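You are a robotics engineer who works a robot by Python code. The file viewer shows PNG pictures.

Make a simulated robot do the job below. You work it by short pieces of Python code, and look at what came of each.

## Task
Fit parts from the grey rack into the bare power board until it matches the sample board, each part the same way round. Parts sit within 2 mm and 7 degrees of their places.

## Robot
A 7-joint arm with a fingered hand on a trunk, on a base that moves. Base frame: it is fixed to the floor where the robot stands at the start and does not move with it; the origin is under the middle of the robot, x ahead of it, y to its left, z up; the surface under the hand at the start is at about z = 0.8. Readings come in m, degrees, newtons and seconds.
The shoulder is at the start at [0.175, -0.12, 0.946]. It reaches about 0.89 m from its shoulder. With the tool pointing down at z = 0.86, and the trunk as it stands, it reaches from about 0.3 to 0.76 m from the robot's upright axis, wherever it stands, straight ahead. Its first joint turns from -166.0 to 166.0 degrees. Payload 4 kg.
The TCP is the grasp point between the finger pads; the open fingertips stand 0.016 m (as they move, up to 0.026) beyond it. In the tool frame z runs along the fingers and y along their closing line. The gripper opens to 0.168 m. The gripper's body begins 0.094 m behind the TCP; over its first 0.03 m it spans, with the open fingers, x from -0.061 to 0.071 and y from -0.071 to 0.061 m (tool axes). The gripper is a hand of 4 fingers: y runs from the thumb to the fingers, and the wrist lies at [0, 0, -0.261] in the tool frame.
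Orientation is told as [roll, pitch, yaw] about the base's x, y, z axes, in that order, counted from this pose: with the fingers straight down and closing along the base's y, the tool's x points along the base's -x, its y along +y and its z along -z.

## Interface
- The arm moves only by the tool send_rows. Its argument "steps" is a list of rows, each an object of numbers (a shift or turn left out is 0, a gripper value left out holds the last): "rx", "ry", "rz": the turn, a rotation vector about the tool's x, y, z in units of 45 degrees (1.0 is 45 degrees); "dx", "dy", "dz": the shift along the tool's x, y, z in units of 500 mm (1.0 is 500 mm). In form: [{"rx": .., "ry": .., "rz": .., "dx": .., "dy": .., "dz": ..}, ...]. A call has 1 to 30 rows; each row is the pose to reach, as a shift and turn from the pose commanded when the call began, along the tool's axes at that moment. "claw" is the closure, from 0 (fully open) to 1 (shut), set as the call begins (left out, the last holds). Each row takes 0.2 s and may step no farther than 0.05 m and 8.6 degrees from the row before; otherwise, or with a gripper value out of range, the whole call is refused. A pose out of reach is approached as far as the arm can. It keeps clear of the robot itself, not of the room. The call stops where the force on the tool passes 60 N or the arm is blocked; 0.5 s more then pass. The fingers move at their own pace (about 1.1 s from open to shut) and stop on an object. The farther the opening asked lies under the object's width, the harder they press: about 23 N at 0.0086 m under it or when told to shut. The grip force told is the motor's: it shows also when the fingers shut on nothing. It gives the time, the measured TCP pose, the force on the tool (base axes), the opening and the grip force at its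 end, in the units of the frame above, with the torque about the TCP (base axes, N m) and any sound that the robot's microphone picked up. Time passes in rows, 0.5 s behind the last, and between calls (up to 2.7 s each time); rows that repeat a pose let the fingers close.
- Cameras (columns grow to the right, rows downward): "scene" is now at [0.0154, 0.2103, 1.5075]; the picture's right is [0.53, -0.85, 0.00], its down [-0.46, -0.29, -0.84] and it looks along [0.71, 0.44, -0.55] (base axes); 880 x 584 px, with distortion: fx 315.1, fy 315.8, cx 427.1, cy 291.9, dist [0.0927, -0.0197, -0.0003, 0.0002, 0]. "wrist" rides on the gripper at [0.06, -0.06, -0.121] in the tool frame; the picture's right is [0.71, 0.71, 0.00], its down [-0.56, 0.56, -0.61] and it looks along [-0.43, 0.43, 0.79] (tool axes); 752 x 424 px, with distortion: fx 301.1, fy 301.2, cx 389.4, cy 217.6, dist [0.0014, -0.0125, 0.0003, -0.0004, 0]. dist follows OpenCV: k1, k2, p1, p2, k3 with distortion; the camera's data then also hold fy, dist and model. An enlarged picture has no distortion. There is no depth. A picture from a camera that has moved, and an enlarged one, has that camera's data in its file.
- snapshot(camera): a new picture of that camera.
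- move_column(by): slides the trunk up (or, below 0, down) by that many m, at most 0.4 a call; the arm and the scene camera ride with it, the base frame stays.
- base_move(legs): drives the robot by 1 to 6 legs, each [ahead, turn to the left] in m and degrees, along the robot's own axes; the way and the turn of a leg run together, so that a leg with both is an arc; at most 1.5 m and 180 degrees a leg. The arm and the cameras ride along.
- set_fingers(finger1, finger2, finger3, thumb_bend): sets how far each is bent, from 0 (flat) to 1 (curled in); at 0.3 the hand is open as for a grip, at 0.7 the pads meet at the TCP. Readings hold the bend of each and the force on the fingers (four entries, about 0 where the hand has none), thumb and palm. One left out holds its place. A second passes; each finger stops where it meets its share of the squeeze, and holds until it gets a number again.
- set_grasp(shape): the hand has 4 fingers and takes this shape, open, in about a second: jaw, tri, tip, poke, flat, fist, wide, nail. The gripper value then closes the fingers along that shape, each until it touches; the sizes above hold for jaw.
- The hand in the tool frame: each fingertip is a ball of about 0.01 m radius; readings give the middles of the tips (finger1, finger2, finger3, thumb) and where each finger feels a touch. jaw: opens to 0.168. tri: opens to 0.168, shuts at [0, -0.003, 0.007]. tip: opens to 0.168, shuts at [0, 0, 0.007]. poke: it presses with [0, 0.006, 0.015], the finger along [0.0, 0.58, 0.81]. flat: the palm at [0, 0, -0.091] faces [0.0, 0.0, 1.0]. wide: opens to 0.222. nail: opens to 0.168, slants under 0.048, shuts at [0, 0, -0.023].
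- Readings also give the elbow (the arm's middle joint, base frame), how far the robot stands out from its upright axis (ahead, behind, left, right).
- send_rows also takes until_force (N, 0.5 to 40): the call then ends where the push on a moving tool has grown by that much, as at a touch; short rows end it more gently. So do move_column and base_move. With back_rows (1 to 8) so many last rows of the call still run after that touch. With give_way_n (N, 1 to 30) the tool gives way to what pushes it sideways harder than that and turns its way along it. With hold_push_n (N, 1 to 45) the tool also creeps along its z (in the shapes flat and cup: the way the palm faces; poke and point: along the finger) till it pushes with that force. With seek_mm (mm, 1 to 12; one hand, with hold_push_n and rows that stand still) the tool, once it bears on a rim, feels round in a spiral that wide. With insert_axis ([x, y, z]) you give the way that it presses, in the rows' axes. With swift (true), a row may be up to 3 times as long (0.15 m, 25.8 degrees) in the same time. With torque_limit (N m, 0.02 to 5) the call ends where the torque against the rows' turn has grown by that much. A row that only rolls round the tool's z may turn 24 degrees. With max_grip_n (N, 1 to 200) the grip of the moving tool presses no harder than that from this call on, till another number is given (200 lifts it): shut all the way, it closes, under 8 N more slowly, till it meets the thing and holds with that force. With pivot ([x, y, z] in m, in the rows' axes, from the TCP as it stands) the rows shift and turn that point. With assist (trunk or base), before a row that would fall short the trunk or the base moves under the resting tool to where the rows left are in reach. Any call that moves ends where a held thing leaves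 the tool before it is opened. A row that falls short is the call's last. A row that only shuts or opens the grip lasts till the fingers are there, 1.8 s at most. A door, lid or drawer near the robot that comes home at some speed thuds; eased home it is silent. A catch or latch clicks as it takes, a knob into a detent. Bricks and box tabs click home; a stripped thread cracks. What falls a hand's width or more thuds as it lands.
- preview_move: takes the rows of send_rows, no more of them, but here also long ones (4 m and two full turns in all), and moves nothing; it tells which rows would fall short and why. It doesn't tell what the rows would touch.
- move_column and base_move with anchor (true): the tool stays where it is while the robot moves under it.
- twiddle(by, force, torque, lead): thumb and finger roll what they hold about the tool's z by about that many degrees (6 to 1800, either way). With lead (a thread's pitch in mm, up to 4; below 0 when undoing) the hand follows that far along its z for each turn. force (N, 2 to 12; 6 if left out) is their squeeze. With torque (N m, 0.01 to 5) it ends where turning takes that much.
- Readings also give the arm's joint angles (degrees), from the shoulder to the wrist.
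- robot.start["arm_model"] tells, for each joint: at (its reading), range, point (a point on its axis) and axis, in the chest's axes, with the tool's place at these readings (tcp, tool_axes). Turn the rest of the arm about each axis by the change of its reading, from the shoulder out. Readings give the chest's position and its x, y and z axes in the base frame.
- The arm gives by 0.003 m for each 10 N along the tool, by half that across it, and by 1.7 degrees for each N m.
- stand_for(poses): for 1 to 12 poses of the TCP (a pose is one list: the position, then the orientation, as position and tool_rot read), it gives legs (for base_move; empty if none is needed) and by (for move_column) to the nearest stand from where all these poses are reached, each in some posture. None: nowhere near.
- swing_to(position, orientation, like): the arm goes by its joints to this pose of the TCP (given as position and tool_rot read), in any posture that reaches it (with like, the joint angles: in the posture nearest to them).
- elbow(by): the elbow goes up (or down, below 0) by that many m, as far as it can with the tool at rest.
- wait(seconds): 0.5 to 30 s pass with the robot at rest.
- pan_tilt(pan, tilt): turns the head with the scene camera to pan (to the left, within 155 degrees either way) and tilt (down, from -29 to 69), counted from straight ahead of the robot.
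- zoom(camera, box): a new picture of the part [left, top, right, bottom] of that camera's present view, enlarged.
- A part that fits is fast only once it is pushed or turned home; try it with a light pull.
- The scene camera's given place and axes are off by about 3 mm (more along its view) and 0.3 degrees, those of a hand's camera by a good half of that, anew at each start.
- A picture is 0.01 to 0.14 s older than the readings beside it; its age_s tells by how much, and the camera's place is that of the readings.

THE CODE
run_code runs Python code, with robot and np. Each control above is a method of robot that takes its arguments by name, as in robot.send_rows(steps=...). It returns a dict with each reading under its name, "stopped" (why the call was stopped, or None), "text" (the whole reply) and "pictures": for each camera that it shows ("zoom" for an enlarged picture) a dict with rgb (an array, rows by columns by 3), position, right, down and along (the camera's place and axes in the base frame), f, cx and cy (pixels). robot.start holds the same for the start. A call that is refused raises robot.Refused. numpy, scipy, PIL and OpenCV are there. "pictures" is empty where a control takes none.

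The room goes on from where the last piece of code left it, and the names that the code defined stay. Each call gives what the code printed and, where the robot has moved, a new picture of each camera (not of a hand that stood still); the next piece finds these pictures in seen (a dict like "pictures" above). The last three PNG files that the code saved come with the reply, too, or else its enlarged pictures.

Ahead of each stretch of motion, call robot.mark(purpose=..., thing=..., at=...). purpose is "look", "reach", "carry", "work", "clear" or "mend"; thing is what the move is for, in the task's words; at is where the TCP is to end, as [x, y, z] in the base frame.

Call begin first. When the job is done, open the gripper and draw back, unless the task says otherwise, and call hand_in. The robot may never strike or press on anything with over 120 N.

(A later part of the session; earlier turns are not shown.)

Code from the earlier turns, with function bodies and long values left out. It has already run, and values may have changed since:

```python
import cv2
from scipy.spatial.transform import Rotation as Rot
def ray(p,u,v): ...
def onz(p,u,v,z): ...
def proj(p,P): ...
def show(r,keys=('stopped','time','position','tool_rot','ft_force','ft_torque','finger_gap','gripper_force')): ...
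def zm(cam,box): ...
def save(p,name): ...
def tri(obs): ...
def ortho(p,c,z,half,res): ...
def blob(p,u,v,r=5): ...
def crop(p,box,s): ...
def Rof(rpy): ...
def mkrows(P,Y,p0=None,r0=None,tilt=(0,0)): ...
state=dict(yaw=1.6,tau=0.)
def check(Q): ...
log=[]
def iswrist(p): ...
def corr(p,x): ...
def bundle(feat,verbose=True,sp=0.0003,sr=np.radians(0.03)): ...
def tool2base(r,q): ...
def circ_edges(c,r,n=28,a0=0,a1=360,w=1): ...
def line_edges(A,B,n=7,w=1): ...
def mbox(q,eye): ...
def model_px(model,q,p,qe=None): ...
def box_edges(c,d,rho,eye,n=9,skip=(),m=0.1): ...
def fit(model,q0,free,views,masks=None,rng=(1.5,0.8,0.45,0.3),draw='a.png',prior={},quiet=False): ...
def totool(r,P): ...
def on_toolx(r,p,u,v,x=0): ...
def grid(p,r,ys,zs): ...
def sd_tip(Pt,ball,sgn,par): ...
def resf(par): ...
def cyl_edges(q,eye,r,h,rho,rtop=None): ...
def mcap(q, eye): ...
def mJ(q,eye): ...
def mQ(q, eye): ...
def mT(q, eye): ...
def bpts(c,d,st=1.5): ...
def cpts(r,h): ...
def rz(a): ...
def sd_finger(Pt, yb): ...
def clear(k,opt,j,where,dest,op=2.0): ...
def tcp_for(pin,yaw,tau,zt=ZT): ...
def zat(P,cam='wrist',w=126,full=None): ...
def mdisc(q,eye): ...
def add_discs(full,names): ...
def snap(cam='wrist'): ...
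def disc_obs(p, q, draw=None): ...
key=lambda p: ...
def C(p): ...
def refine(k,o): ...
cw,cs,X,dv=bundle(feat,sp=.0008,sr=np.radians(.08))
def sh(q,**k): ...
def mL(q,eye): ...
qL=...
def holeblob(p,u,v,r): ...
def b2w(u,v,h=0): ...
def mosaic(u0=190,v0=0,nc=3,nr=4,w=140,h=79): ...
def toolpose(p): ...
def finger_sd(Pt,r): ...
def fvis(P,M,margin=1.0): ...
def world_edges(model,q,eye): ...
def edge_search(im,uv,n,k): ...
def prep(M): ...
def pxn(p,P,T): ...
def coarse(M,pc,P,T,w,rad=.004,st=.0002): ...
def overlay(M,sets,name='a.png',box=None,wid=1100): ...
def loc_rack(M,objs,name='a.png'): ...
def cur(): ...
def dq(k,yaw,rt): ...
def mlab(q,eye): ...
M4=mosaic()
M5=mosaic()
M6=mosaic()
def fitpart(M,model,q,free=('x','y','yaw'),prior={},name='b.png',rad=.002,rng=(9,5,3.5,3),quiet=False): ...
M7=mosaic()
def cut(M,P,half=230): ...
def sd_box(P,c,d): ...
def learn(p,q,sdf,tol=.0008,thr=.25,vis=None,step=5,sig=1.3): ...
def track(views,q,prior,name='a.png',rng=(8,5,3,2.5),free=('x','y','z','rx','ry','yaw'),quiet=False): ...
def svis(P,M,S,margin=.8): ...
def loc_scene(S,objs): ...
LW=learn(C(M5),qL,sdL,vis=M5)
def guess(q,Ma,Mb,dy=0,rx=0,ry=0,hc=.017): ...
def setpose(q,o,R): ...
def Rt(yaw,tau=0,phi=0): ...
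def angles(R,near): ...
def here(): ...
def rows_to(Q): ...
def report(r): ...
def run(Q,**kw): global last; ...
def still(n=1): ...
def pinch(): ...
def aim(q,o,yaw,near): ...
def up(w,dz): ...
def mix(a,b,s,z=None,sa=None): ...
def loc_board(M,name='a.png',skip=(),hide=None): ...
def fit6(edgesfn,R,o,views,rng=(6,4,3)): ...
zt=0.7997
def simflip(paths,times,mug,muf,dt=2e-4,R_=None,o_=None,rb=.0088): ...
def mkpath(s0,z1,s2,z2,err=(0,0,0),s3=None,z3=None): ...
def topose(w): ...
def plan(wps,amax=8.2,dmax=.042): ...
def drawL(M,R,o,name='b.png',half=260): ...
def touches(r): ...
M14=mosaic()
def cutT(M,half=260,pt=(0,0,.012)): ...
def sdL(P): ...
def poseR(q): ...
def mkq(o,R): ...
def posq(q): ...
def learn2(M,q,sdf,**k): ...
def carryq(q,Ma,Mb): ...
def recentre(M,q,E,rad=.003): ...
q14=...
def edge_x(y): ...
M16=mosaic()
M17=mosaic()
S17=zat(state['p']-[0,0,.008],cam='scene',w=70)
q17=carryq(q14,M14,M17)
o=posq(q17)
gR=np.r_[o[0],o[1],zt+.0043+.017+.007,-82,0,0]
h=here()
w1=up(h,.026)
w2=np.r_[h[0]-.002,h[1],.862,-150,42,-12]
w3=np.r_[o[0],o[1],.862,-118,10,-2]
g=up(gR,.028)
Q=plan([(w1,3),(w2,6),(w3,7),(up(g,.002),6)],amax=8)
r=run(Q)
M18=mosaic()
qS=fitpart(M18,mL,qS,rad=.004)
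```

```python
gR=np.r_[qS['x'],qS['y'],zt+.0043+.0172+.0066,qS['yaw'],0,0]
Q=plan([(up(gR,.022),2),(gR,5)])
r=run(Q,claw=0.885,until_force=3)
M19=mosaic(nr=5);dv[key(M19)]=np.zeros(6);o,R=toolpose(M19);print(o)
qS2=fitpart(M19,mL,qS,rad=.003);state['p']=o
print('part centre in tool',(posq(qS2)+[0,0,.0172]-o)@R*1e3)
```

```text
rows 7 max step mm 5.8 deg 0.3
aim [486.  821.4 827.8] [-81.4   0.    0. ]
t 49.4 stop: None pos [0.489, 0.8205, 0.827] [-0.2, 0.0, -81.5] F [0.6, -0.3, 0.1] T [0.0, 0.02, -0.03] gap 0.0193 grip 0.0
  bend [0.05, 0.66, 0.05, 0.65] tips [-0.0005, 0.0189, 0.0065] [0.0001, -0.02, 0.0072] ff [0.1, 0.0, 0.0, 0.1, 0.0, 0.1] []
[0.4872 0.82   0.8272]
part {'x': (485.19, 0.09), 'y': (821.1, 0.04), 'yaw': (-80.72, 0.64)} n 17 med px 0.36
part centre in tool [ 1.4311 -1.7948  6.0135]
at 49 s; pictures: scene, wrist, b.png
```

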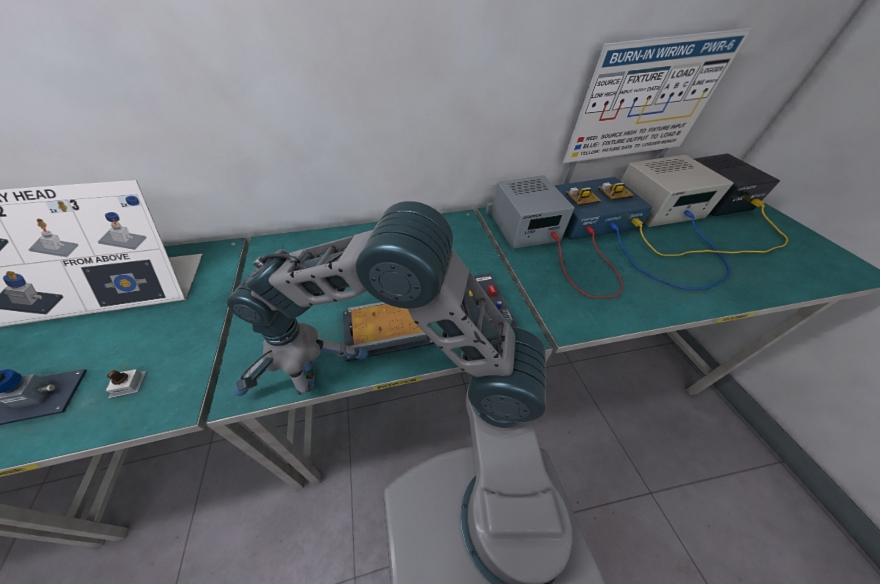

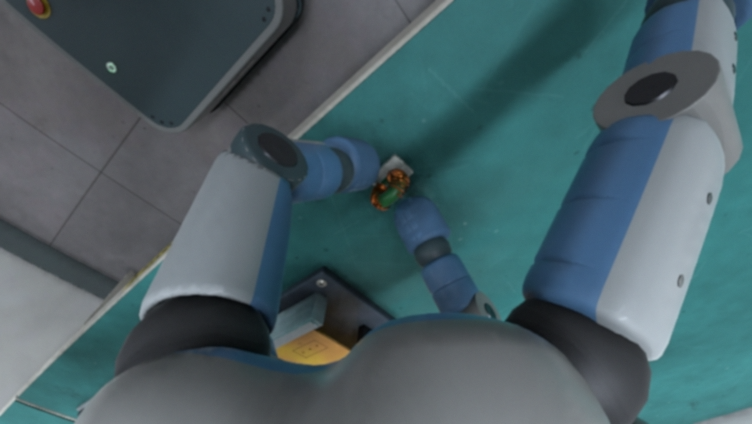

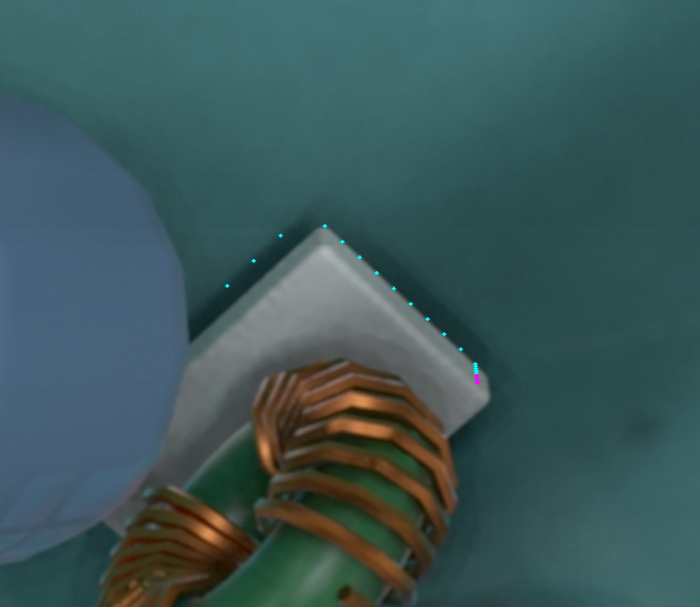

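```python
LW3=learn2(M18,qS,sdL,tol=.0004)
def trk(M,E,q,prior,n=3,name='a.png',rad=.003,free=('x','y','z','rx','ry','yaw')):
    if rad: q=recentre(M,q,E,rad)
    for i in range(n): q=track([(C(M),E,lambda P:fvis(P,M,.5))],q,prior,rng=(5,3,2.5),name=name if i==n-1 else None,quiet=i<n-1,free=free)
    return q
def intool(M,q,hc):
    o,R=toolpose(M);c=(posq(q)+poseR(q)[:,2]*hc-o)@R*1e3;Rp=R.T@poseR(q);print('in tool: centre',c.round(2),'up axis (deg)',np.degrees(Rp[:2,2]).round(2));return c
qS2=trk(M19,LW3,qS,lambda q:(q['z']-qS['z'])/.001);intool(M19,qS2,.0172)
last=robot.set_fingers(finger2=0.693,thumb_bend=0.693);log.append(last);report(last)
M20=mosaic();dv[key(M20)]=np.zeros(6)
q20=trk(M20,LW3,carryq(qS2,M19,M20),lambda q:(q['z']-carryq(qS2,M19,M20)['z'])/.0005,name='b.png');intool(M20,q20,.0172)
```

```text
track {'x': (486.57, 0.08), 'y': (821.09, 0.06), 'z': (803.26, 0.18), 'rx': (0.42, 0.09), 'ry': (-0.32, 0.1), 'yaw': (-81.05, 0.15)} n [789] med px 0.27
in tool: centre [ 1.11 -0.54  6.75] up axis (deg) [-0.34 -0.54]
t 50.6 stop: None pos [0.489, 0.8206, 0.8273] [-0.2, 0.0, -81.5] F [-0.2, 0.2, 1.7] T [0.01, 0.02, 0.0] gap 0.1112 grip 5.3
  bend [0.05, 0.68, 0.05, 0.7] tips [-0.0008, 0.0124, 0.0079] [0.0002, -0.0112, 0.0072] ff [0.1, 5.6, 0.0, 0.1, 5.7, 0.0] ['mean force: [-0.18, -0.07, 1.03]', 'touch: [-, [-0.0004, 0.0063, 0.008], -, [0.0001, -0.0031, 0.0077]]']
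track {'x': (488.02, 0.11), 'y': (821.44, 0.07), 'z': (803.4, 0.21), 'rx': (0.12, 0.11), 'ry': (-0.44, 0.21), 'yaw': (0.32, 0.26)} n [510] med px 0.28
in tool: centre [1.06 0.81 6.9 ] up axis (deg) [-0.4  -0.99]
at 51 s; pictures: scene, wrist, a.png, b.png
```

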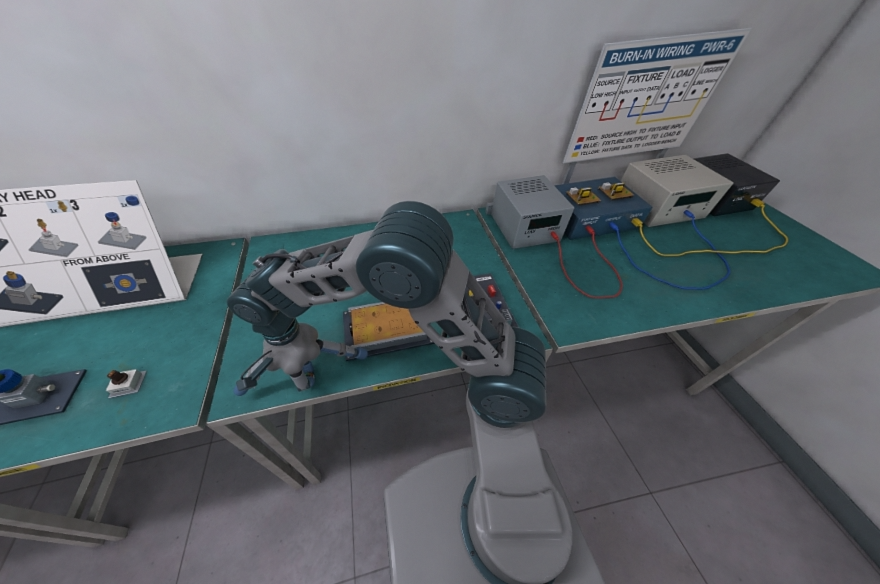

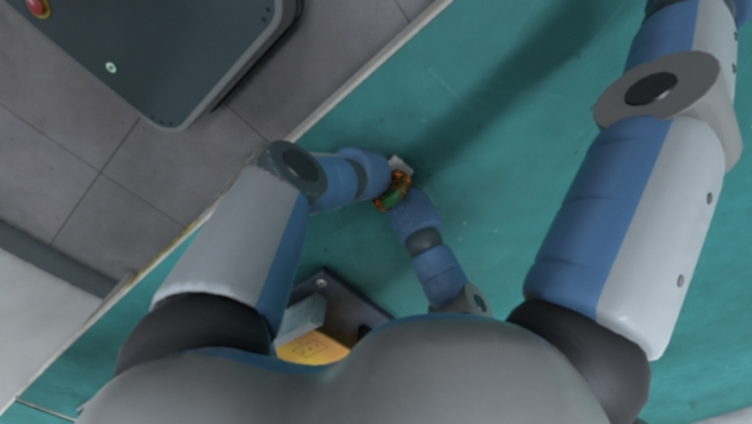

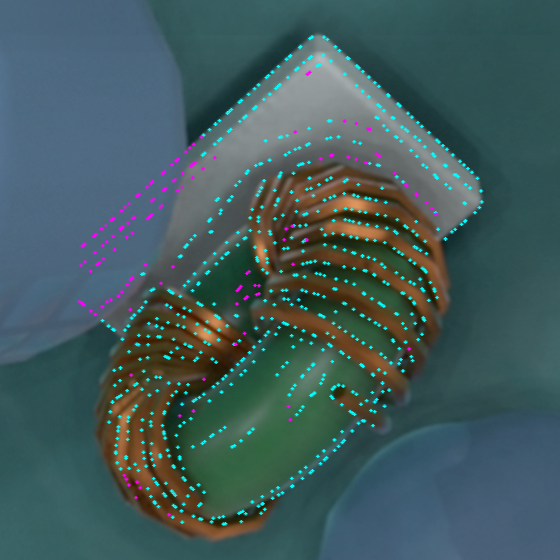

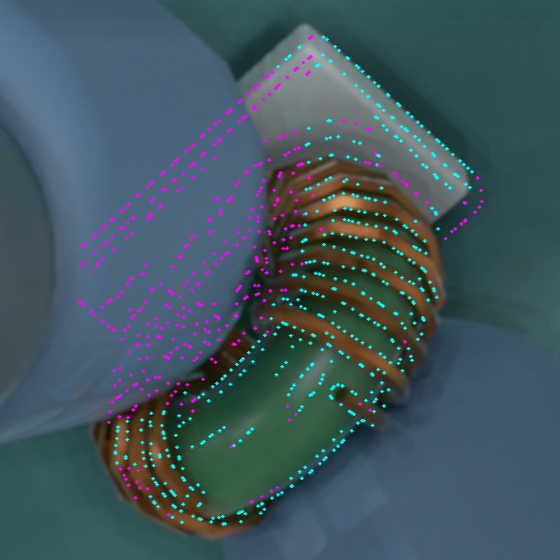

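```python
state['p']=toolpose(M20)[0];h=here()
robot.mark(purpose='carry',thing='choke L1',at=[0.633,0.699,0.855])
Q=plan([(up(h,.006),2),(up(h,.052)+[.012,-.008,0,0,0,0],5)])
r=run(Q)
M21=mosaic();dv[key(M21)]=np.zeros(6)
def tilted(q,M,ax,ay,hc,dy=0):
    o,R=toolpose(M);D=Rot.from_rotvec(R[:,0]*ax+R[:,1]*ay,degrees=True).as_matrix();c=posq(q)+poseR(q)[:,2]*hc+R[:,1]*dy;Rn=D@poseR(q);return mkq(c-Rn[:,2]*hc,Rn)
def trk_multi(M,E,q,hc,prior,axs=(-3,0,3,6),ays=(0,),name='a.png',rad=.002,free=('x','y','z','rx','ry','yaw')):
    out=[]
    for ax in axs:
        for ay in ays:
            qq=recentre(M,tilted(q,M,ax,ay,hc),E,rad)
            for i in range(2): qq=track([(C(M),E,lambda P:fvis(P,M,.5))],qq,prior,rng=(4,2.5),name=None,quiet=True,free=free)
            out.append(qq)
    print([round(q_['_cost']) for q_ in out]);return trk(M,E,max(out,key=lambda q:q['_cost']),prior,rad=0,name=name,free=free)
def zprior(M,zc,hc,s=.0005):
    o,R=toolpose(M);return lambda q:(((posq(q)+poseR(q)[:,2]*hc-o)@R)[2]-zc)/s
q20=trk_multi(M20,LW3,carryq(qS2,M19,M20),.0172,zprior(M20,.0068,.0172),name='b.png');intool(M20,q20,.0172)
q21=trk_multi(M21,LW3,carryq(qS2,M19,M21),.0172,zprior(M21,.0068,.0172));intool(M21,q21,.0172)
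```

```text
rows 7 max step mm 13.3 deg 0.0
aim [499.2 812.1 879.5] [-81.4   0.    0. ]
t 52.4 stop: None pos [0.5001, 0.8134, 0.8787] [-0.2, 0.0, -81.5] F [0.2, 0.4, 0.9] T [0.02, -0.03, -0.01] gap 0.1107 grip 4.9
  bend [0.05, 0.67, 0.05, 0.68] tips [0.0001, 0.0153, 0.0095] [0.0004, -0.0095, 0.0057] ff [0.0, 4.2, 0.0, 0.0, 4.1, 0.0] ['touch: [-, [0.0005, 0.0074, 0.0073], -, [-0.0005, -0.0021, 0.0068]]']
[367, 386, 379, 376]
track {'x': (488.03, 0.11), 'y': (821.43, 0.07), 'z': (803.38, 0.21), 'rx': (0.12, 0.11), 'ry': (-0.44, 0.21), 'yaw': (0.33, 0.26)} n [510] med px 0.28
in tool: centre [1.05 0.81 6.91] up axis (deg) [-0.4  -0.99]
[116, 136, 151, 137]
track {'x': (499.63, 0.17), 'y': (813.68, 0.1), 'z': (856.73, 0.31), 'rx': (0.23, 0.2), 'ry': (-1.51, 0.36), 'yaw': (6.25, 0.42)} n [246] med px 0.64
in tool: centre [0.67 0.66 6.6 ] up axis (deg) [-0.06  0.96]
at 52 s; pictures: scene, wrist, b.png, a.png
```

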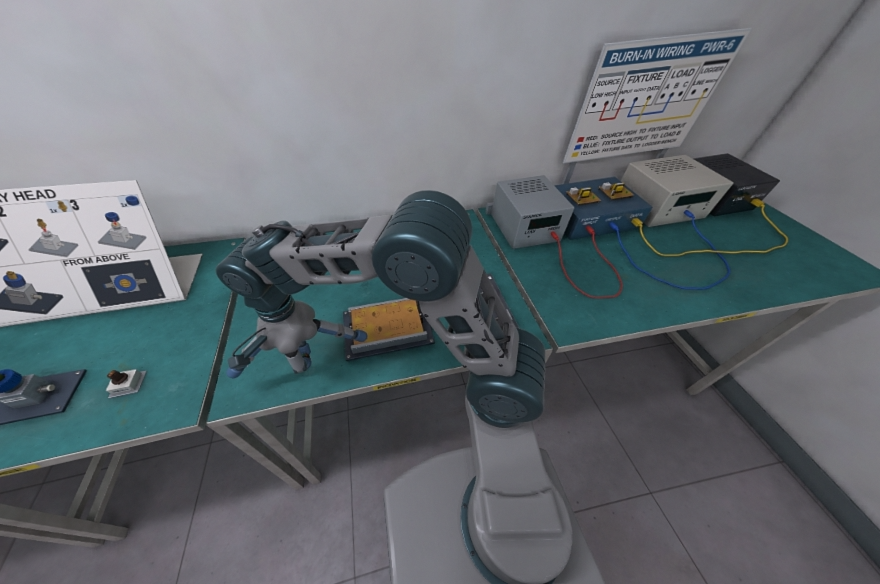

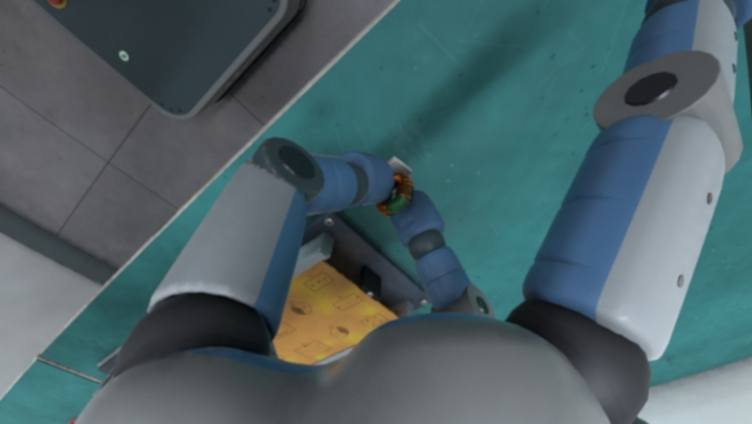

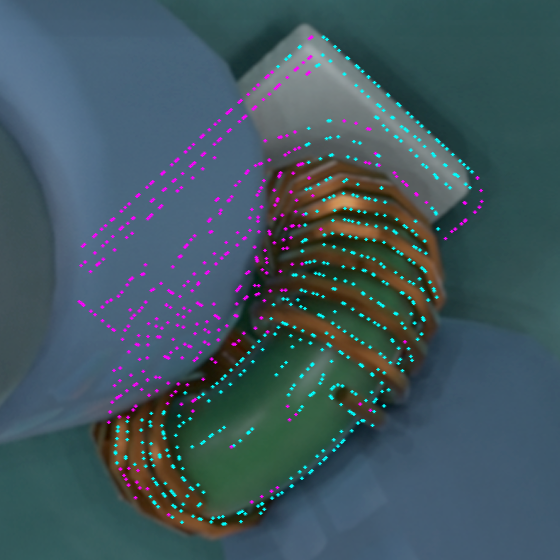

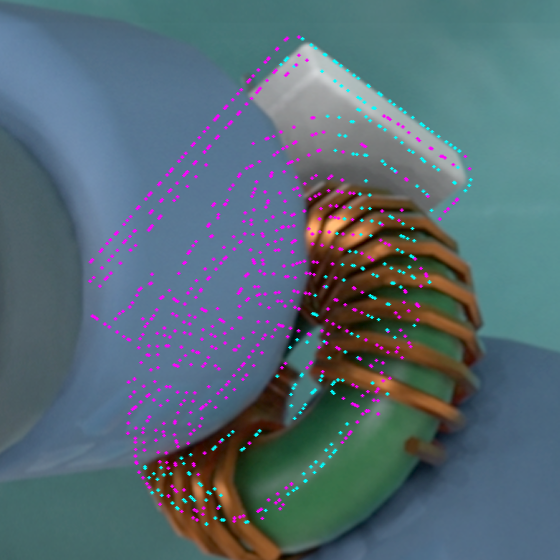

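```python
def search(M,E,q,hc,axs,ays,azs=(0,),rad=.003,st=.00025,dy0=0):
    pc=C(M);im=cv2.GaussianBlur(prep(M),(0,0),1.0);gx=cv2.Sobel(im,cv2.CV_32F,1,0)/8;gy=cv2.Sobel(im,cv2.CV_32F,0,1)/8;o,R=toolpose(M);out=[]
    g1=np.arange(-rad,rad+1e-9,st);DX,DY=[a.ravel() for a in np.meshgrid(g1,g1)]
    for ax in axs:
        for ay in ays:
            for az in azs:
                qq=tilted(q,M,ax,ay,hc,dy0);qq['yaw']=az
                P=E[0]@poseR(qq).T+posq(qq);ok=fvis(P,M,.3);P=P[ok];uv,n=pxn(pc,P,E[1][ok]@poseR(qq).T);n=-n;G=E[2][ok]
                jx=(proj(pc,P+R[:,0]*1e-3)-uv)*1e3;jy=(proj(pc,P+R[:,1]*1e-3)-uv)*1e3
                u=np.round(uv[None]+jx[None]*DX[:,None,None]+jy[None]*DY[:,None,None]).astype(int);a,b=u[...,0],u[...,1]
                sc=np.clip(((gx[b,a]*n[None,:,:1]+gy[b,a]*n[None,:,1:])*G[None]).sum(-1),-.3,.3).sum(1);i=sc.argmax();d=R[:,0]*DX[i]+R[:,1]*DY[i]
                out.append((sc[i],ax,ay,az,dict(qq,x=qq['x']+d[0],y=qq['y']+d[1],z=qq['z']+d[2])))
    out.sort(key=lambda t:-t[0]);print([(round(float(t[0]),1),)+tuple(float(v) for v in t[1:4]) for t in out[:4]]);return out[0][4]
q20=search(M20,LW3,carryq(qS2,M19,M20),.0172,np.arange(-8,12,1.5),(-2,0,2));q20=trk(M20,LW3,q20,zprior(M20,.0068,.0172),rad=0,name='b.png');intool(M20,q20,.0172)
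q21=search(M21,LW3,carryq(qS2,M19,M21),.0172,np.arange(-24,26,2),(-2,0,2),dy0=.003);q21=trk(M21,LW3,q21,zprior(M21,.0068,.0172),rad=0);intool(M21,q21,.0172)
save(np.hstack([cutT(M) for M in(M19,M20,M21)]),'c.png')
```

```text
[(131.2, 2.5, 0.0, 0.0), (130.8, -0.5, 0.0, 0.0), (129.1, 1.0, 0.0, 0.0), (121.7, -2.0, 0.0, 0.0)]
track {'x': (486.99, 0.11), 'y': (821.19, 0.06), 'z': (803.15, 0.21), 'rx': (0.11, 0.11), 'ry': (0.05, 0.18), 'yaw': (0.2, 0.26)} n [508] med px 0.39
in tool: centre [0.96 0.64 7.16] up axis (deg) [-0.45  2.  ]
[(94.4, 18.0, 0.0, 0.0), (92.5, 18.0, 2.0, 0.0), (91.1, 20.0, 2.0, 0.0), (90.3, 16.0, 0.0, 0.0)]
track {'x': (497.67, 0.15), 'y': (813.73, 0.07), 'z': (857.96, 0.23), 'rx': (-0.29, 0.19), 'ry': (0.32, 0.32), 'yaw': (-1.1, 0.34)} n [442] med px 0.56
in tool: centre [0.89 3.69 6.2 ] up axis (deg) [-0.44 17.53]
at 52 s; pictures: b.png, a.png, c.png
```

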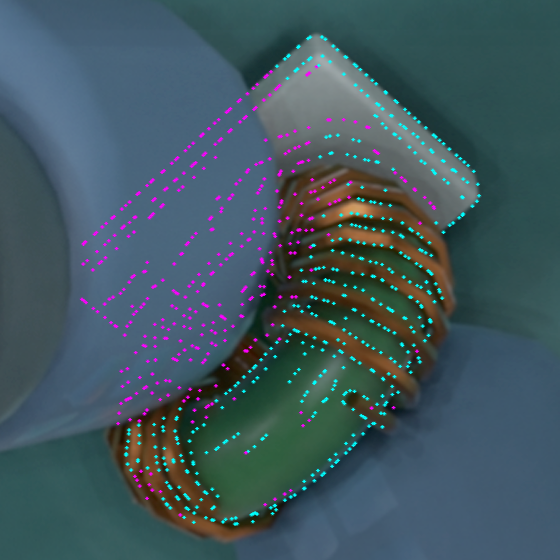

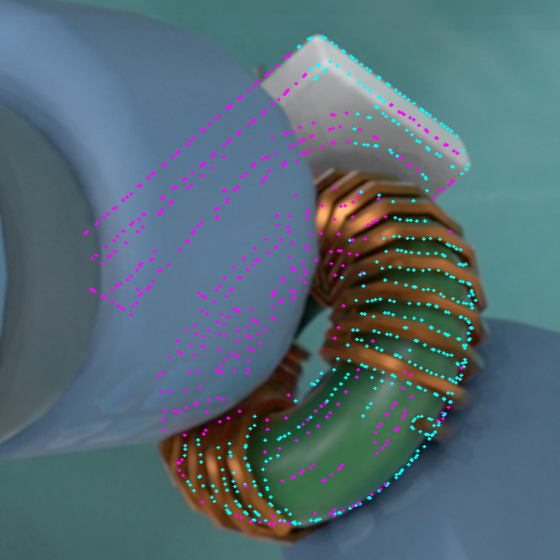

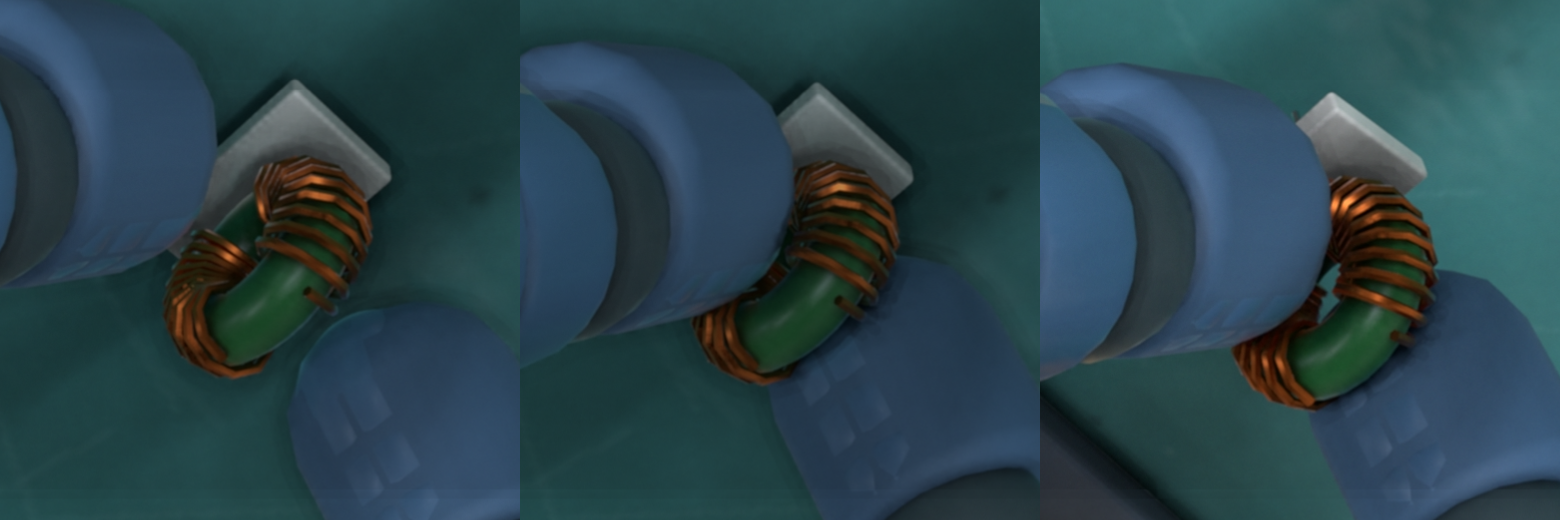

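```python
state['p']=toolpose(M21)[0]
# camera-based and read heights differ a little: use their mean
state['p'][2]=state['p'][2]
dz=last['position'][2]-state['p'][2];print('read minus camera z',dz)
qa=tilted(q21,M21,4.5,0,.0172,.0008);Rq=poseR(qa);yawq=np.degrees(np.arctan2(Rq[1,0],Rq[0,0]))
c=posq(qa)+Rq[:,2]*.0172
g=aim(qa,[c[0],c[1],zt+.0043-dz/2],yawq,-82);print(g,yawq)
robot.mark(purpose='mend',thing='stand choke L1 down again',at=[float(v) for v in g[:3]])
h=here();Q=np.array([mix(h,g,.36,sa=.36),mix(h,g,.72,sa=.72),mix(h,g,.93,sa=1.),g])
r=run(Q)
M22=mosaic();dv[key(M22)]=np.zeros(6)
q22=search(M22,LW3,carryq(q21,M21,M22),.0172,np.arange(-10,16,2),(0,),rad=.004);q22=trk(M22,LW3,q22,zprior(M22,.0062,.0172),rad=0);intool(M22,q22,.0172);print(poseR(q22)[:,2],posq(q22))
save(np.hstack([cutT(M) for M in(M21,M22)]),'c.png')
```

```text
read minus camera z -0.0018308609688162392
[  0.4974   0.8127   0.8262 -81.5132  -0.5227 -22.4478] -82.30188013372678
aim [497.4 812.7 826.2] [-81.5  -0.5 -22.4]
t 53.7 stop: None pos [0.4979, 0.8123, 0.8244] [22.6, -0.7, -81.8] F [0.3, 0.0, 0.6] T [0.01, -0.02, 0.03] gap 0.1107 grip 4.3
  bend [0.05, 0.66, 0.05, 0.68] tips [0.0001, 0.0153, 0.0095] [0.0005, -0.0087, 0.0035] ff [0.0, 4.2, 0.0, 0.0, 4.2, 0.1] ['touch: [-, [0.0004, 0.008, 0.0073], -, [-0.0003, -0.0018, 0.007]]']
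[(113.5, 0.0, 0.0, 0.0), (112.6, -2.0, 0.0, 0.0), (110.5, -4.0, 0.0, 0.0), (108.3, -6.0, 0.0, 0.0)]
track {'x': (505.7, 0.18), 'y': (814.99, 0.06), 'z': (803.49, 0.16), 'rx': (0.89, 0.11), 'ry': (-0.58, 0.21), 'yaw': (0.61, 0.3)} n [475] med px 0.49
in tool: centre [0.93 4.   6.08] up axis (deg) [-1.28 16.86]
[-0.0918 -0.0262  0.9954] [0.5057 0.815  0.8035]
at 54 s; pictures: scene, wrist, a.png, c.png
```

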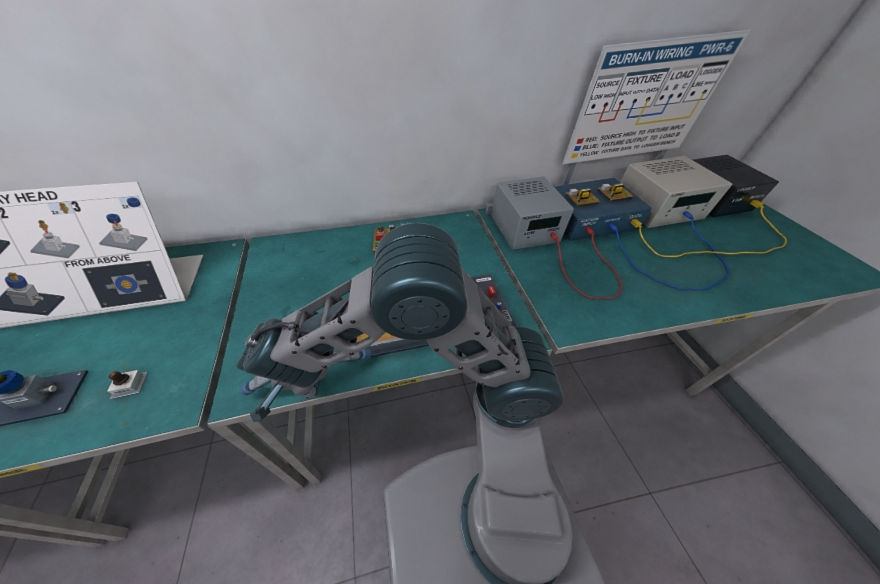

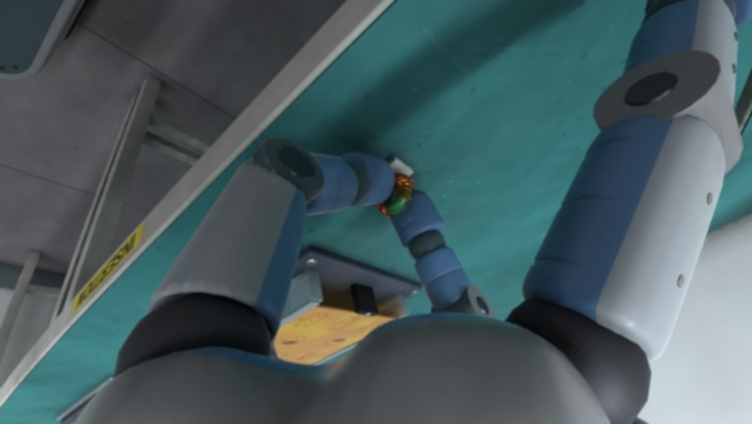

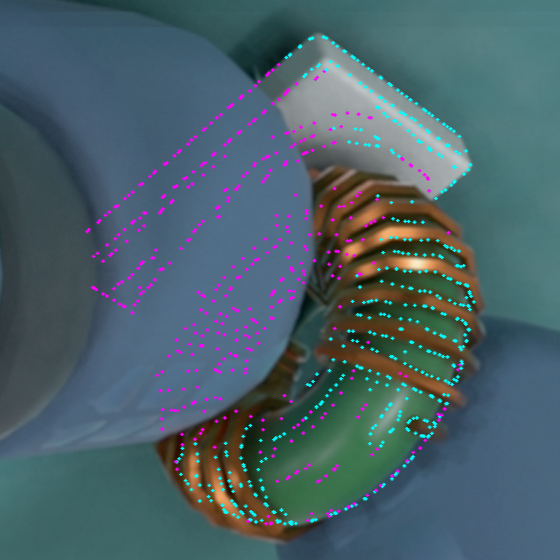

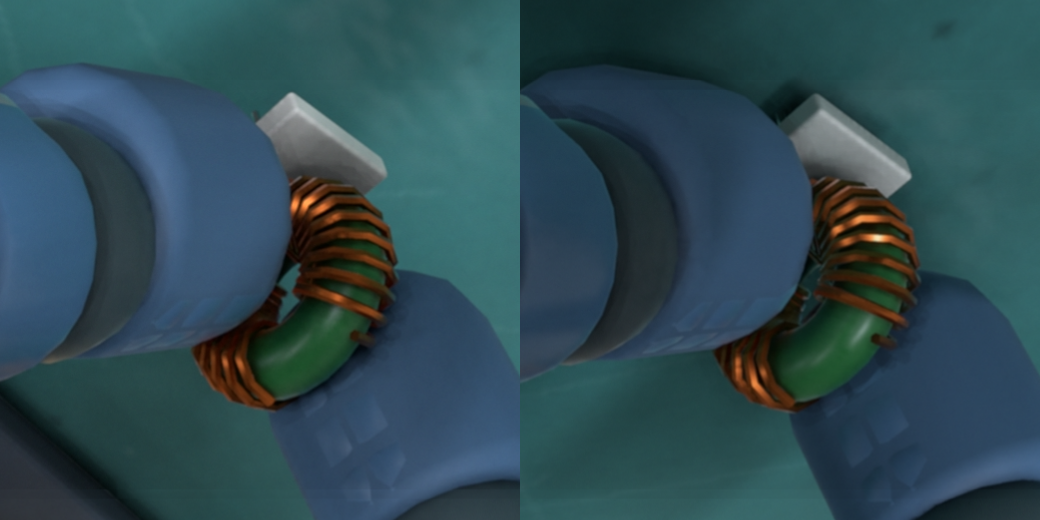

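```python
for M_ in(M6,M7):
    q_=search(M_,LW,carryq(qL,M5,M_),.017,np.arange(-4,10,1.),(-1,0,1));q_=trk(M_,LW,q_,zprior(M_,.0068,.017),rad=0,name=None);intool(M_,q_,.017)
intool(M5,qL,.017)
state['p']=toolpose(M22)[0];Rq=poseR(q22);yawq=np.degrees(np.arctan2(Rq[1,0],Rq[0,0]))
pin=posq(q22)+Rq@[0,-.0045,-.0043];o_=pin+rz(yawq)@[0,.0045,.0043]
g=aim(q22,o_,yawq,-82);print(g,here())
Q=plan([(g,3),(up(g,-.002),3)])
r=run(Q,until_force=1.2)
M23=mosaic();dv[key(M23)]=np.zeros(6)
q23=trk(M23,LW3,carryq(q22,M22,M23),zprior(M23,.0061,.0172),rad=.002);intool(M23,q23,.0172);print(poseR(q23)[:,2],posq(q23))
```

```text
[(188.1, 2.0, 1.0, 0.0), (186.8, 2.0, 0.0, 0.0), (186.3, 3.0, 0.0, 0.0), (185.6, 1.0, 0.0, 0.0)]
track {'x': (603.39, 0.07), 'y': (383.75, 0.08), 'z': (810.83, 0.13), 'rx': (0.57, 0.15), 'ry': (-0.8, 0.09), 'yaw': (0.14, 0.19)} n [725] med px 0.24
in tool: centre [-0.14  1.18  5.54] up axis (deg) [-7.15  1.55]
[(179.3, 2.0, 0.0, 0.0), (178.1, 1.0, 0.0, 0.0), (178.0, 2.0, 1.0, 0.0), (175.1, 3.0, 0.0, 0.0)]
track {'x': (602.36, 0.07), 'y': (383.92, 0.08), 'z': (840.59, 0.13), 'rx': (0.64, 0.17), 'ry': (0.24, 0.09), 'yaw': (0.21, 0.19)} n [697] med px 0.24
in tool: centre [-0.13  1.16  5.57] up axis (deg) [-7.19  1.44]
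in tool: centre [0.13 0.23 6.48] up axis (deg) [-6.98  0.1 ]
[  0.5007   0.8135   0.8249 -81.395   -1.2312 -17.0162] [  0.4983   0.8128   0.8247 -81.5132  -0.5227 -22.4478]
rows 6 max step mm 1.2 deg 2.6
aim [500.7 813.5 822.9] [-81.4  -1.2 -17. ]
t 55.4 stop: stopped in row 6: the force on the tool changed by as much as was asked; the commanded pose now lies on the row's line, as far along as the tool got pos [0.4998, 0.8134, 0.8245] [16.9, -1.2, -81.6] F [-0.8, 0.0, 1.1] T [0.01, -0.01, -0.03] gap 0.1107 grip 4.2
  bend [0.05, 0.66, 0.05, 0.68] tips [0.0004, 0.0162, 0.009] [0.0005, -0.0087, 0.0035] ff [0.0, 4.3, 0.0, 0.1, 4.4, 0.1] ['touch: [-, [0.0, 0.0079, 0.0067], -, [0.0002, -0.0019, 0.0059]]', "stopped in row 6: the force on the tool changed by as much as was asked; the commanded pose now lies on the row's line, as far along as the tool got"]
track {'x': (505.16, 0.17), 'y': (814.98, 0.06), 'z': (804.37, 0.19), 'rx': (-0.71, 0.12), 'ry': (0.19, 0.22), 'yaw': (0.09, 0.31)} n [462] med px 0.48
in tool: centre [0.85 4.25 5.82] up axis (deg) [-0.61 17.14]
[0.0058 0.0127 0.9999] [0.5052 0.815  0.8044]
at 55 s; pictures: scene, wrist, a.png
```

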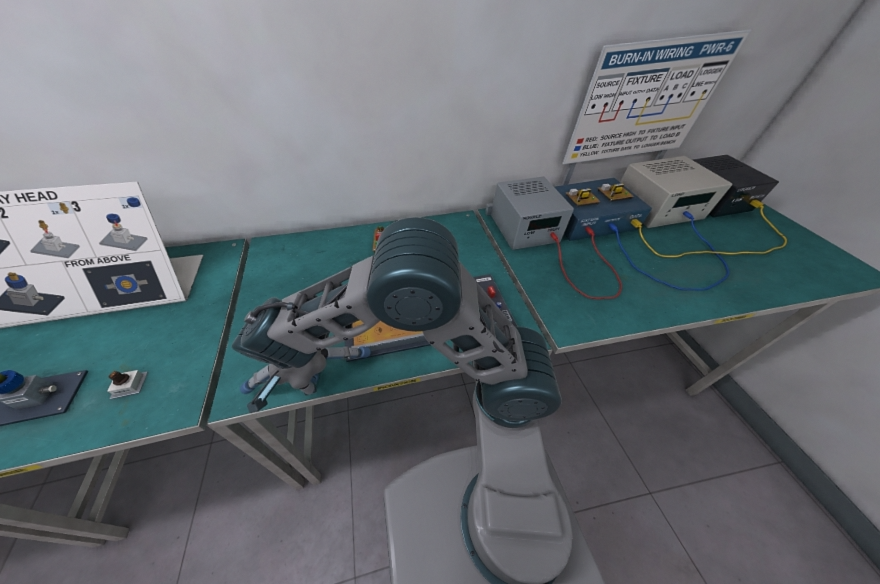

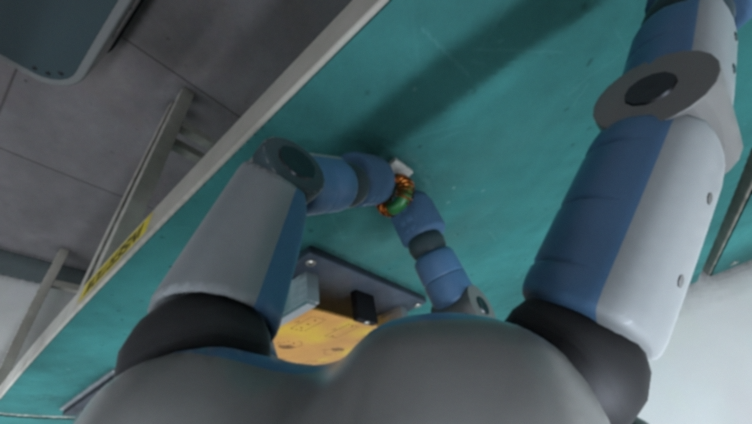

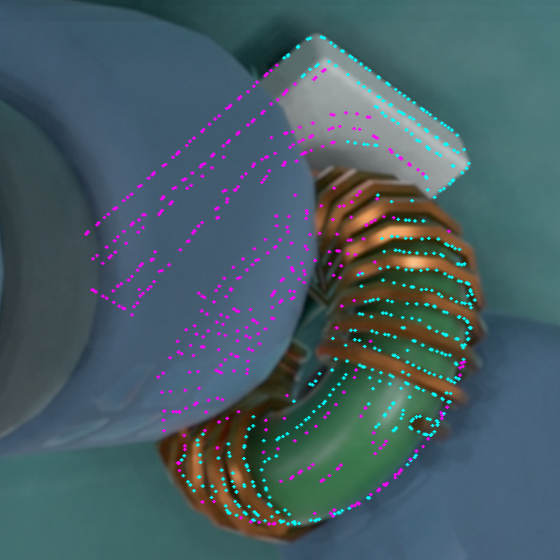

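```python
state['p']=toolpose(M23)[0];Rq=poseR(q23);yawq=np.degrees(np.arctan2(Rq[1,0],Rq[0,0]))
c=posq(q23)+Rq[:,2]*.0172;Rg=Rt(yawq,0,0);g=np.r_[c-Rg@[0,.0007,.0066],yawq,0,0]
robot.mark(purpose='mend',thing='grip choke L1 anew',at=[float(v) for v in g[:3]])
Q=np.vstack([still(1),plan([(g,4)])])
r=run(Q,claw=0.84)
M24=mosaic();dv[key(M24)]=np.zeros(6)
q24=dict(qS,x=c[0],y=c[1],z=posq(q23)[2],yaw=yawq,rx=0,ry=0)
q24=trk(M24,LW3,q24,lambda q:np.r_[(q['z']-.8042)/.0007,q['rx']/.1,q['ry']/.1],rad=.004);intool(M24,q24,.0172)
```

```text
rows 4 max step mm 1.9 deg 5.9
aim [504.6 815.1 828.2] [-81.8   0.    0. ]
t 57.4 stop: None pos [0.5052, 0.8139, 0.8267] [0.2, 0.0, -81.9] F [-0.2, 0.9, 0.0] T [0.01, 0.05, 0.01] gap 0.0282 grip 0.0
  bend [0.05, 0.63, 0.05, 0.63] tips [0.0004, 0.0223, 0.007] [0.0006, -0.0228, 0.0065] ff [0.1, 0.0, 0.0, 0.0, 0.0, 0.0] []
track {'x': (503.93, 0.07), 'y': (815.19, 0.06), 'z': (802.66, 0.16), 'rx': (0.15, 0.07), 'ry': (-0.02, 0.07), 'yaw': (-81.07, 0.14)} n [838] med px 0.29
in tool: centre [ 0.25 -0.62  6.87] up axis (deg) [-0.09  0.13]
at 57 s; pictures: scene, wrist, a.png
```

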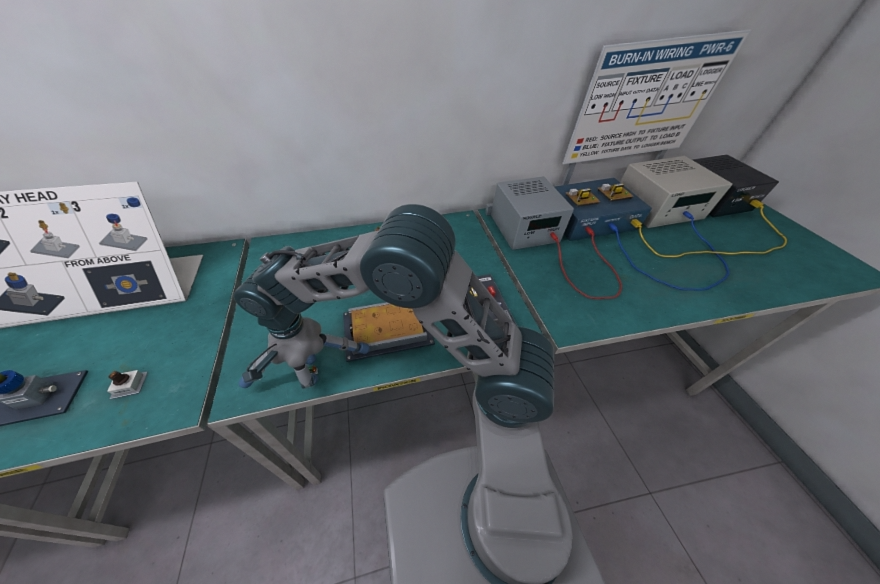

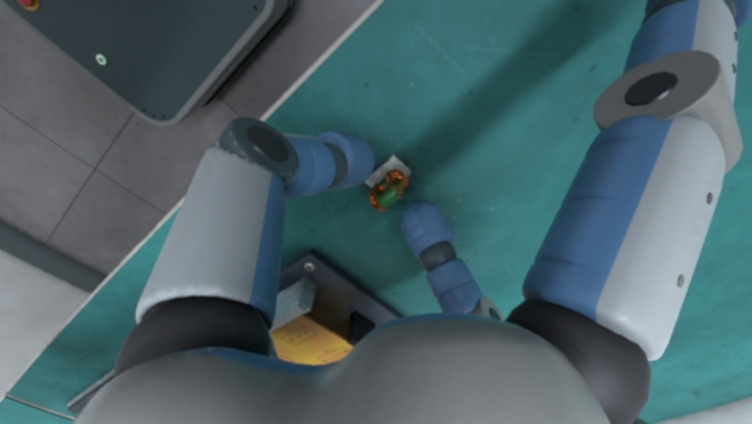

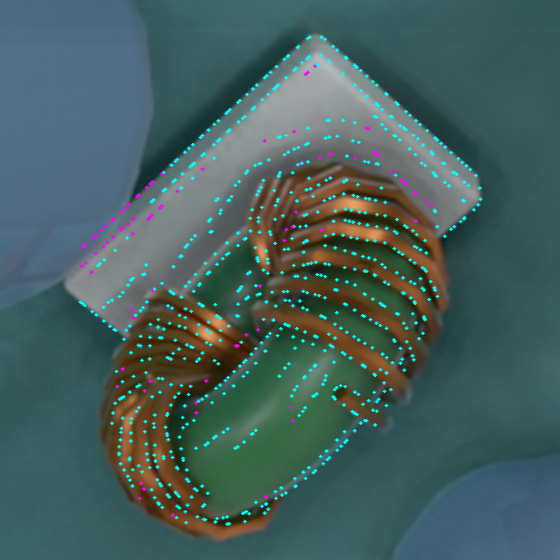

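```python
def sdL0(P): return np.minimum(sd_box(P,[0,0,.0014],[.0218,.0139,.0028]),np.hypot(np.hypot(P[...,0],P[...,2]-.0142)-.0068,P[...,1])-.0043)
qq=fitpart(M5,mL,dict(qL,dx=.0218,dy=.0139,hb=.0028),rad=0,name=None)
LWa=learn2(M5,qq,sdL0,tol=.0004);LWb=learn2(M4,fitpart(M4,mL,dict(qL,dx=.0218,dy=.0139,hb=.0028),rad=0,name=None),sdL0,tol=.0004)
for E in(LW,LWa,LWb):
    q_=trk(M24,E,q24,lambda q:np.r_[q['rx']/.05,q['ry']/.05],rad=.001,name='b.png');intool(M24,q_,.0172)
q_=fitpart(M24,mL,dict(q24,rx=0,ry=0),free=('x','y','z','yaw'),rad=0,rng=(4,3),name=None);intool(M24,q_,.0172)
state['p']=toolpose(M24)[0];print(state['p'],last['position'])
g=here();g[:3]+=Rt(*g[3:])@[0,-.0014,0]
r=run(np.array([g,g]),claw=1.0,max_grip_n=15)
last=robot.set_fingers(finger1=0.0,finger3=0.0);log.append(last);report(last)
M25=mosaic();dv[key(M25)]=np.zeros(6)
save(np.hstack([cutT(M) for M in(M24,M25)]),'c.png')
```

```text
part {'x': (603.56, 0.04), 'y': (383.25, 0.07), 'yaw': (2.11, 0.61)} n 22 med px 0.03
part {'x': (604.45, 0.04), 'y': (383.88, 0.07), 'yaw': (1.03, 0.61)} n 23 med px 0.36
track {'x': (503.68, 0.07), 'y': (815.45, 0.05), 'z': (803.38, 0.14), 'rx': (0.02, 0.04), 'ry': (0.05, 0.04), 'yaw': (-80.99, 0.12)} n [1073] med px 0.4
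in tool: centre [ 0.58 -0.8   6.14] up axis (deg) [0.02 0.21]
track {'x': (503.63, 0.08), 'y': (815.47, 0.06), 'z': (803.51, 0.16), 'rx': (-0.01, 0.04), 'ry': (0.02, 0.04), 'yaw': (-80.63, 0.13)} n [975] med px 0.27
in tool: centre [ 0.61 -0.85  6.02] up axis (deg) [0.06 0.19]
track {'x': (504.53, 0.1), 'y': (814.58, 0.07), 'z': (803.3, 0.21), 'rx': (0.04, 0.05), 'ry': (-0.01, 0.05), 'yaw': (-82.03, 0.21)} n [660] med px 0.47
in tool: centre [-0.41 -0.09  6.23] up axis (deg) [0.01 0.16]
part {'x': (503.65, 0.21), 'y': (815.36, 0.15), 'z': (803.29, 0.53), 'yaw': (-80.78, 0.42)} n 27 med px 0.13
in tool: centre [ 0.5  -0.86  6.23] up axis (deg) [0.05 0.17]
[0.5045 0.815  0.8267] [0.5052, 0.8139, 0.8267]
aim [503.2 814.8 826.7] [-81.8   0.    0. ]
t 58.2 stop: None pos [0.5039, 0.815, 0.8288] [0.2, 0.1, -81.9] F [0.8, 0.1, 0.6] T [0.01, -0.01, -0.02] gap 0.0112 grip 0.1
  bend [0.05, 0.67, 0.05, 0.67] tips [0.0002, 0.0159, 0.0075] [0.0003, -0.015, 0.0066] ff [0.1, 0.1, 0.1, 0.0, 0.0, 0.0] []
t 59.1 stop: None pos [0.5044, 0.8149, 0.8278] [0.2, 0.1, -81.9] F [0.6, -0.2, 1.5] T [0.05, 0.02, 0.02] gap 0.1136 grip 2.1
  bend [0.0, 0.68, 0.0, 0.69] tips [0.0004, 0.013, 0.0083] [-0.0004, -0.0122, 0.0068] ff [0.1, 2.8, 0.1, 0.0, 2.1, 0.1] ['mean force: [0.58, -0.35, 1.21]', 'touch: [-, [-0.0003, 0.0061, 0.0084], -, [-0.0003, -0.0043, 0.0072]]']
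at 59 s; pictures: scene, wrist, b.png, c.png
```

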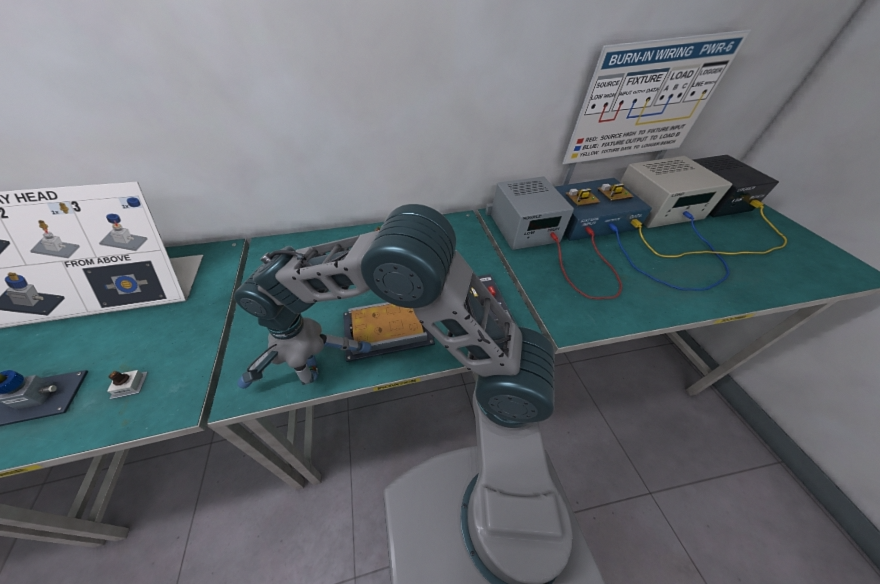

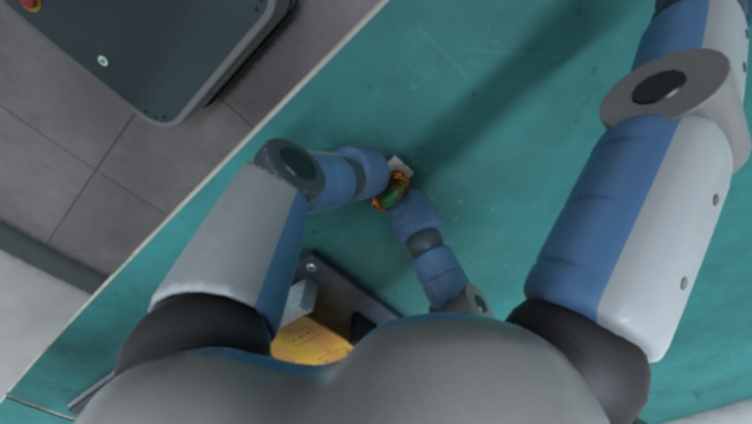

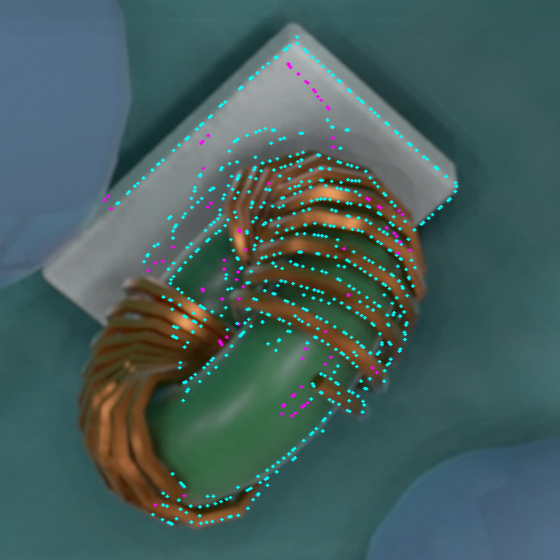

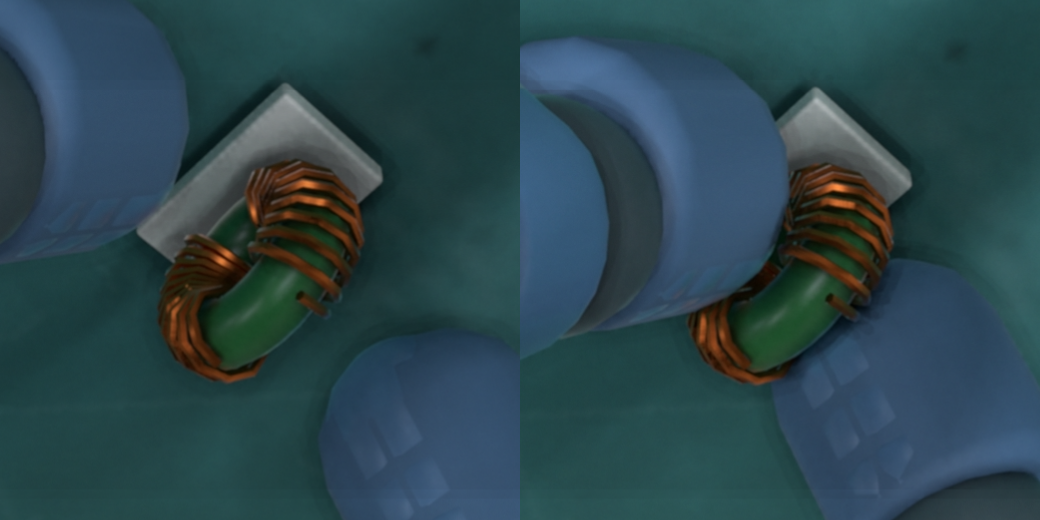

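```python
r=run(still(1),claw=1.0)
if r['gripper_force']<12: r=run(still(2))
last=robot.set_fingers(finger1=0.0,finger3=0.0);log.append(last);report(last)
M26=mosaic();dv[key(M26)]=np.zeros(6)
save(np.hstack([cutT(M) for M in(M24,M25,M26)]),'c.png')
```

```text
aim [503.2 814.8 826.7] [-81.8   0.    0. ]
t 59.8 stop: None pos [0.5042, 0.8149, 0.8273] [0.2, 0.1, -81.9] F [-0.9, -0.3, 0.6] T [0.01, -0.05, 0.0] gap 0.0017 grip 15.5
  bend [0.09, 0.68, 0.07, 0.69] tips [0.0004, 0.0118, 0.0076] [0.0001, -0.0107, 0.0056] ff [0.0, 15.3, 0.0, 0.0, 15.0, 0.0] ['mean force: [0.31, 0.11, 1.55]', 'touch: [-, [0.0003, 0.0059, 0.0085], -, [-0.0005, -0.0044, 0.0066]]']
t 60.7 stop: None pos [0.5043, 0.8149, 0.8273] [0.2, 0.1, -81.9] F [-0.5, 0.3, -1.3] T [-0.02, 0.02, 0.02] gap 0.1133 grip 15.5
  bend [0.0, 0.68, 0.0, 0.69] tips [0.0004, 0.0118, 0.0076] [0.0001, -0.0107, 0.0056] ff [0.1, 15.3, 0.0, 0.0, 15.1, 0.1] ['mean force: [0.34, -0.42, 0.42]', 'touch: [-, [0.0003, 0.0067, 0.0079], -, [0.0, -0.0033, 0.0067]]']
at 61 s; pictures: scene, wrist, c.png
```

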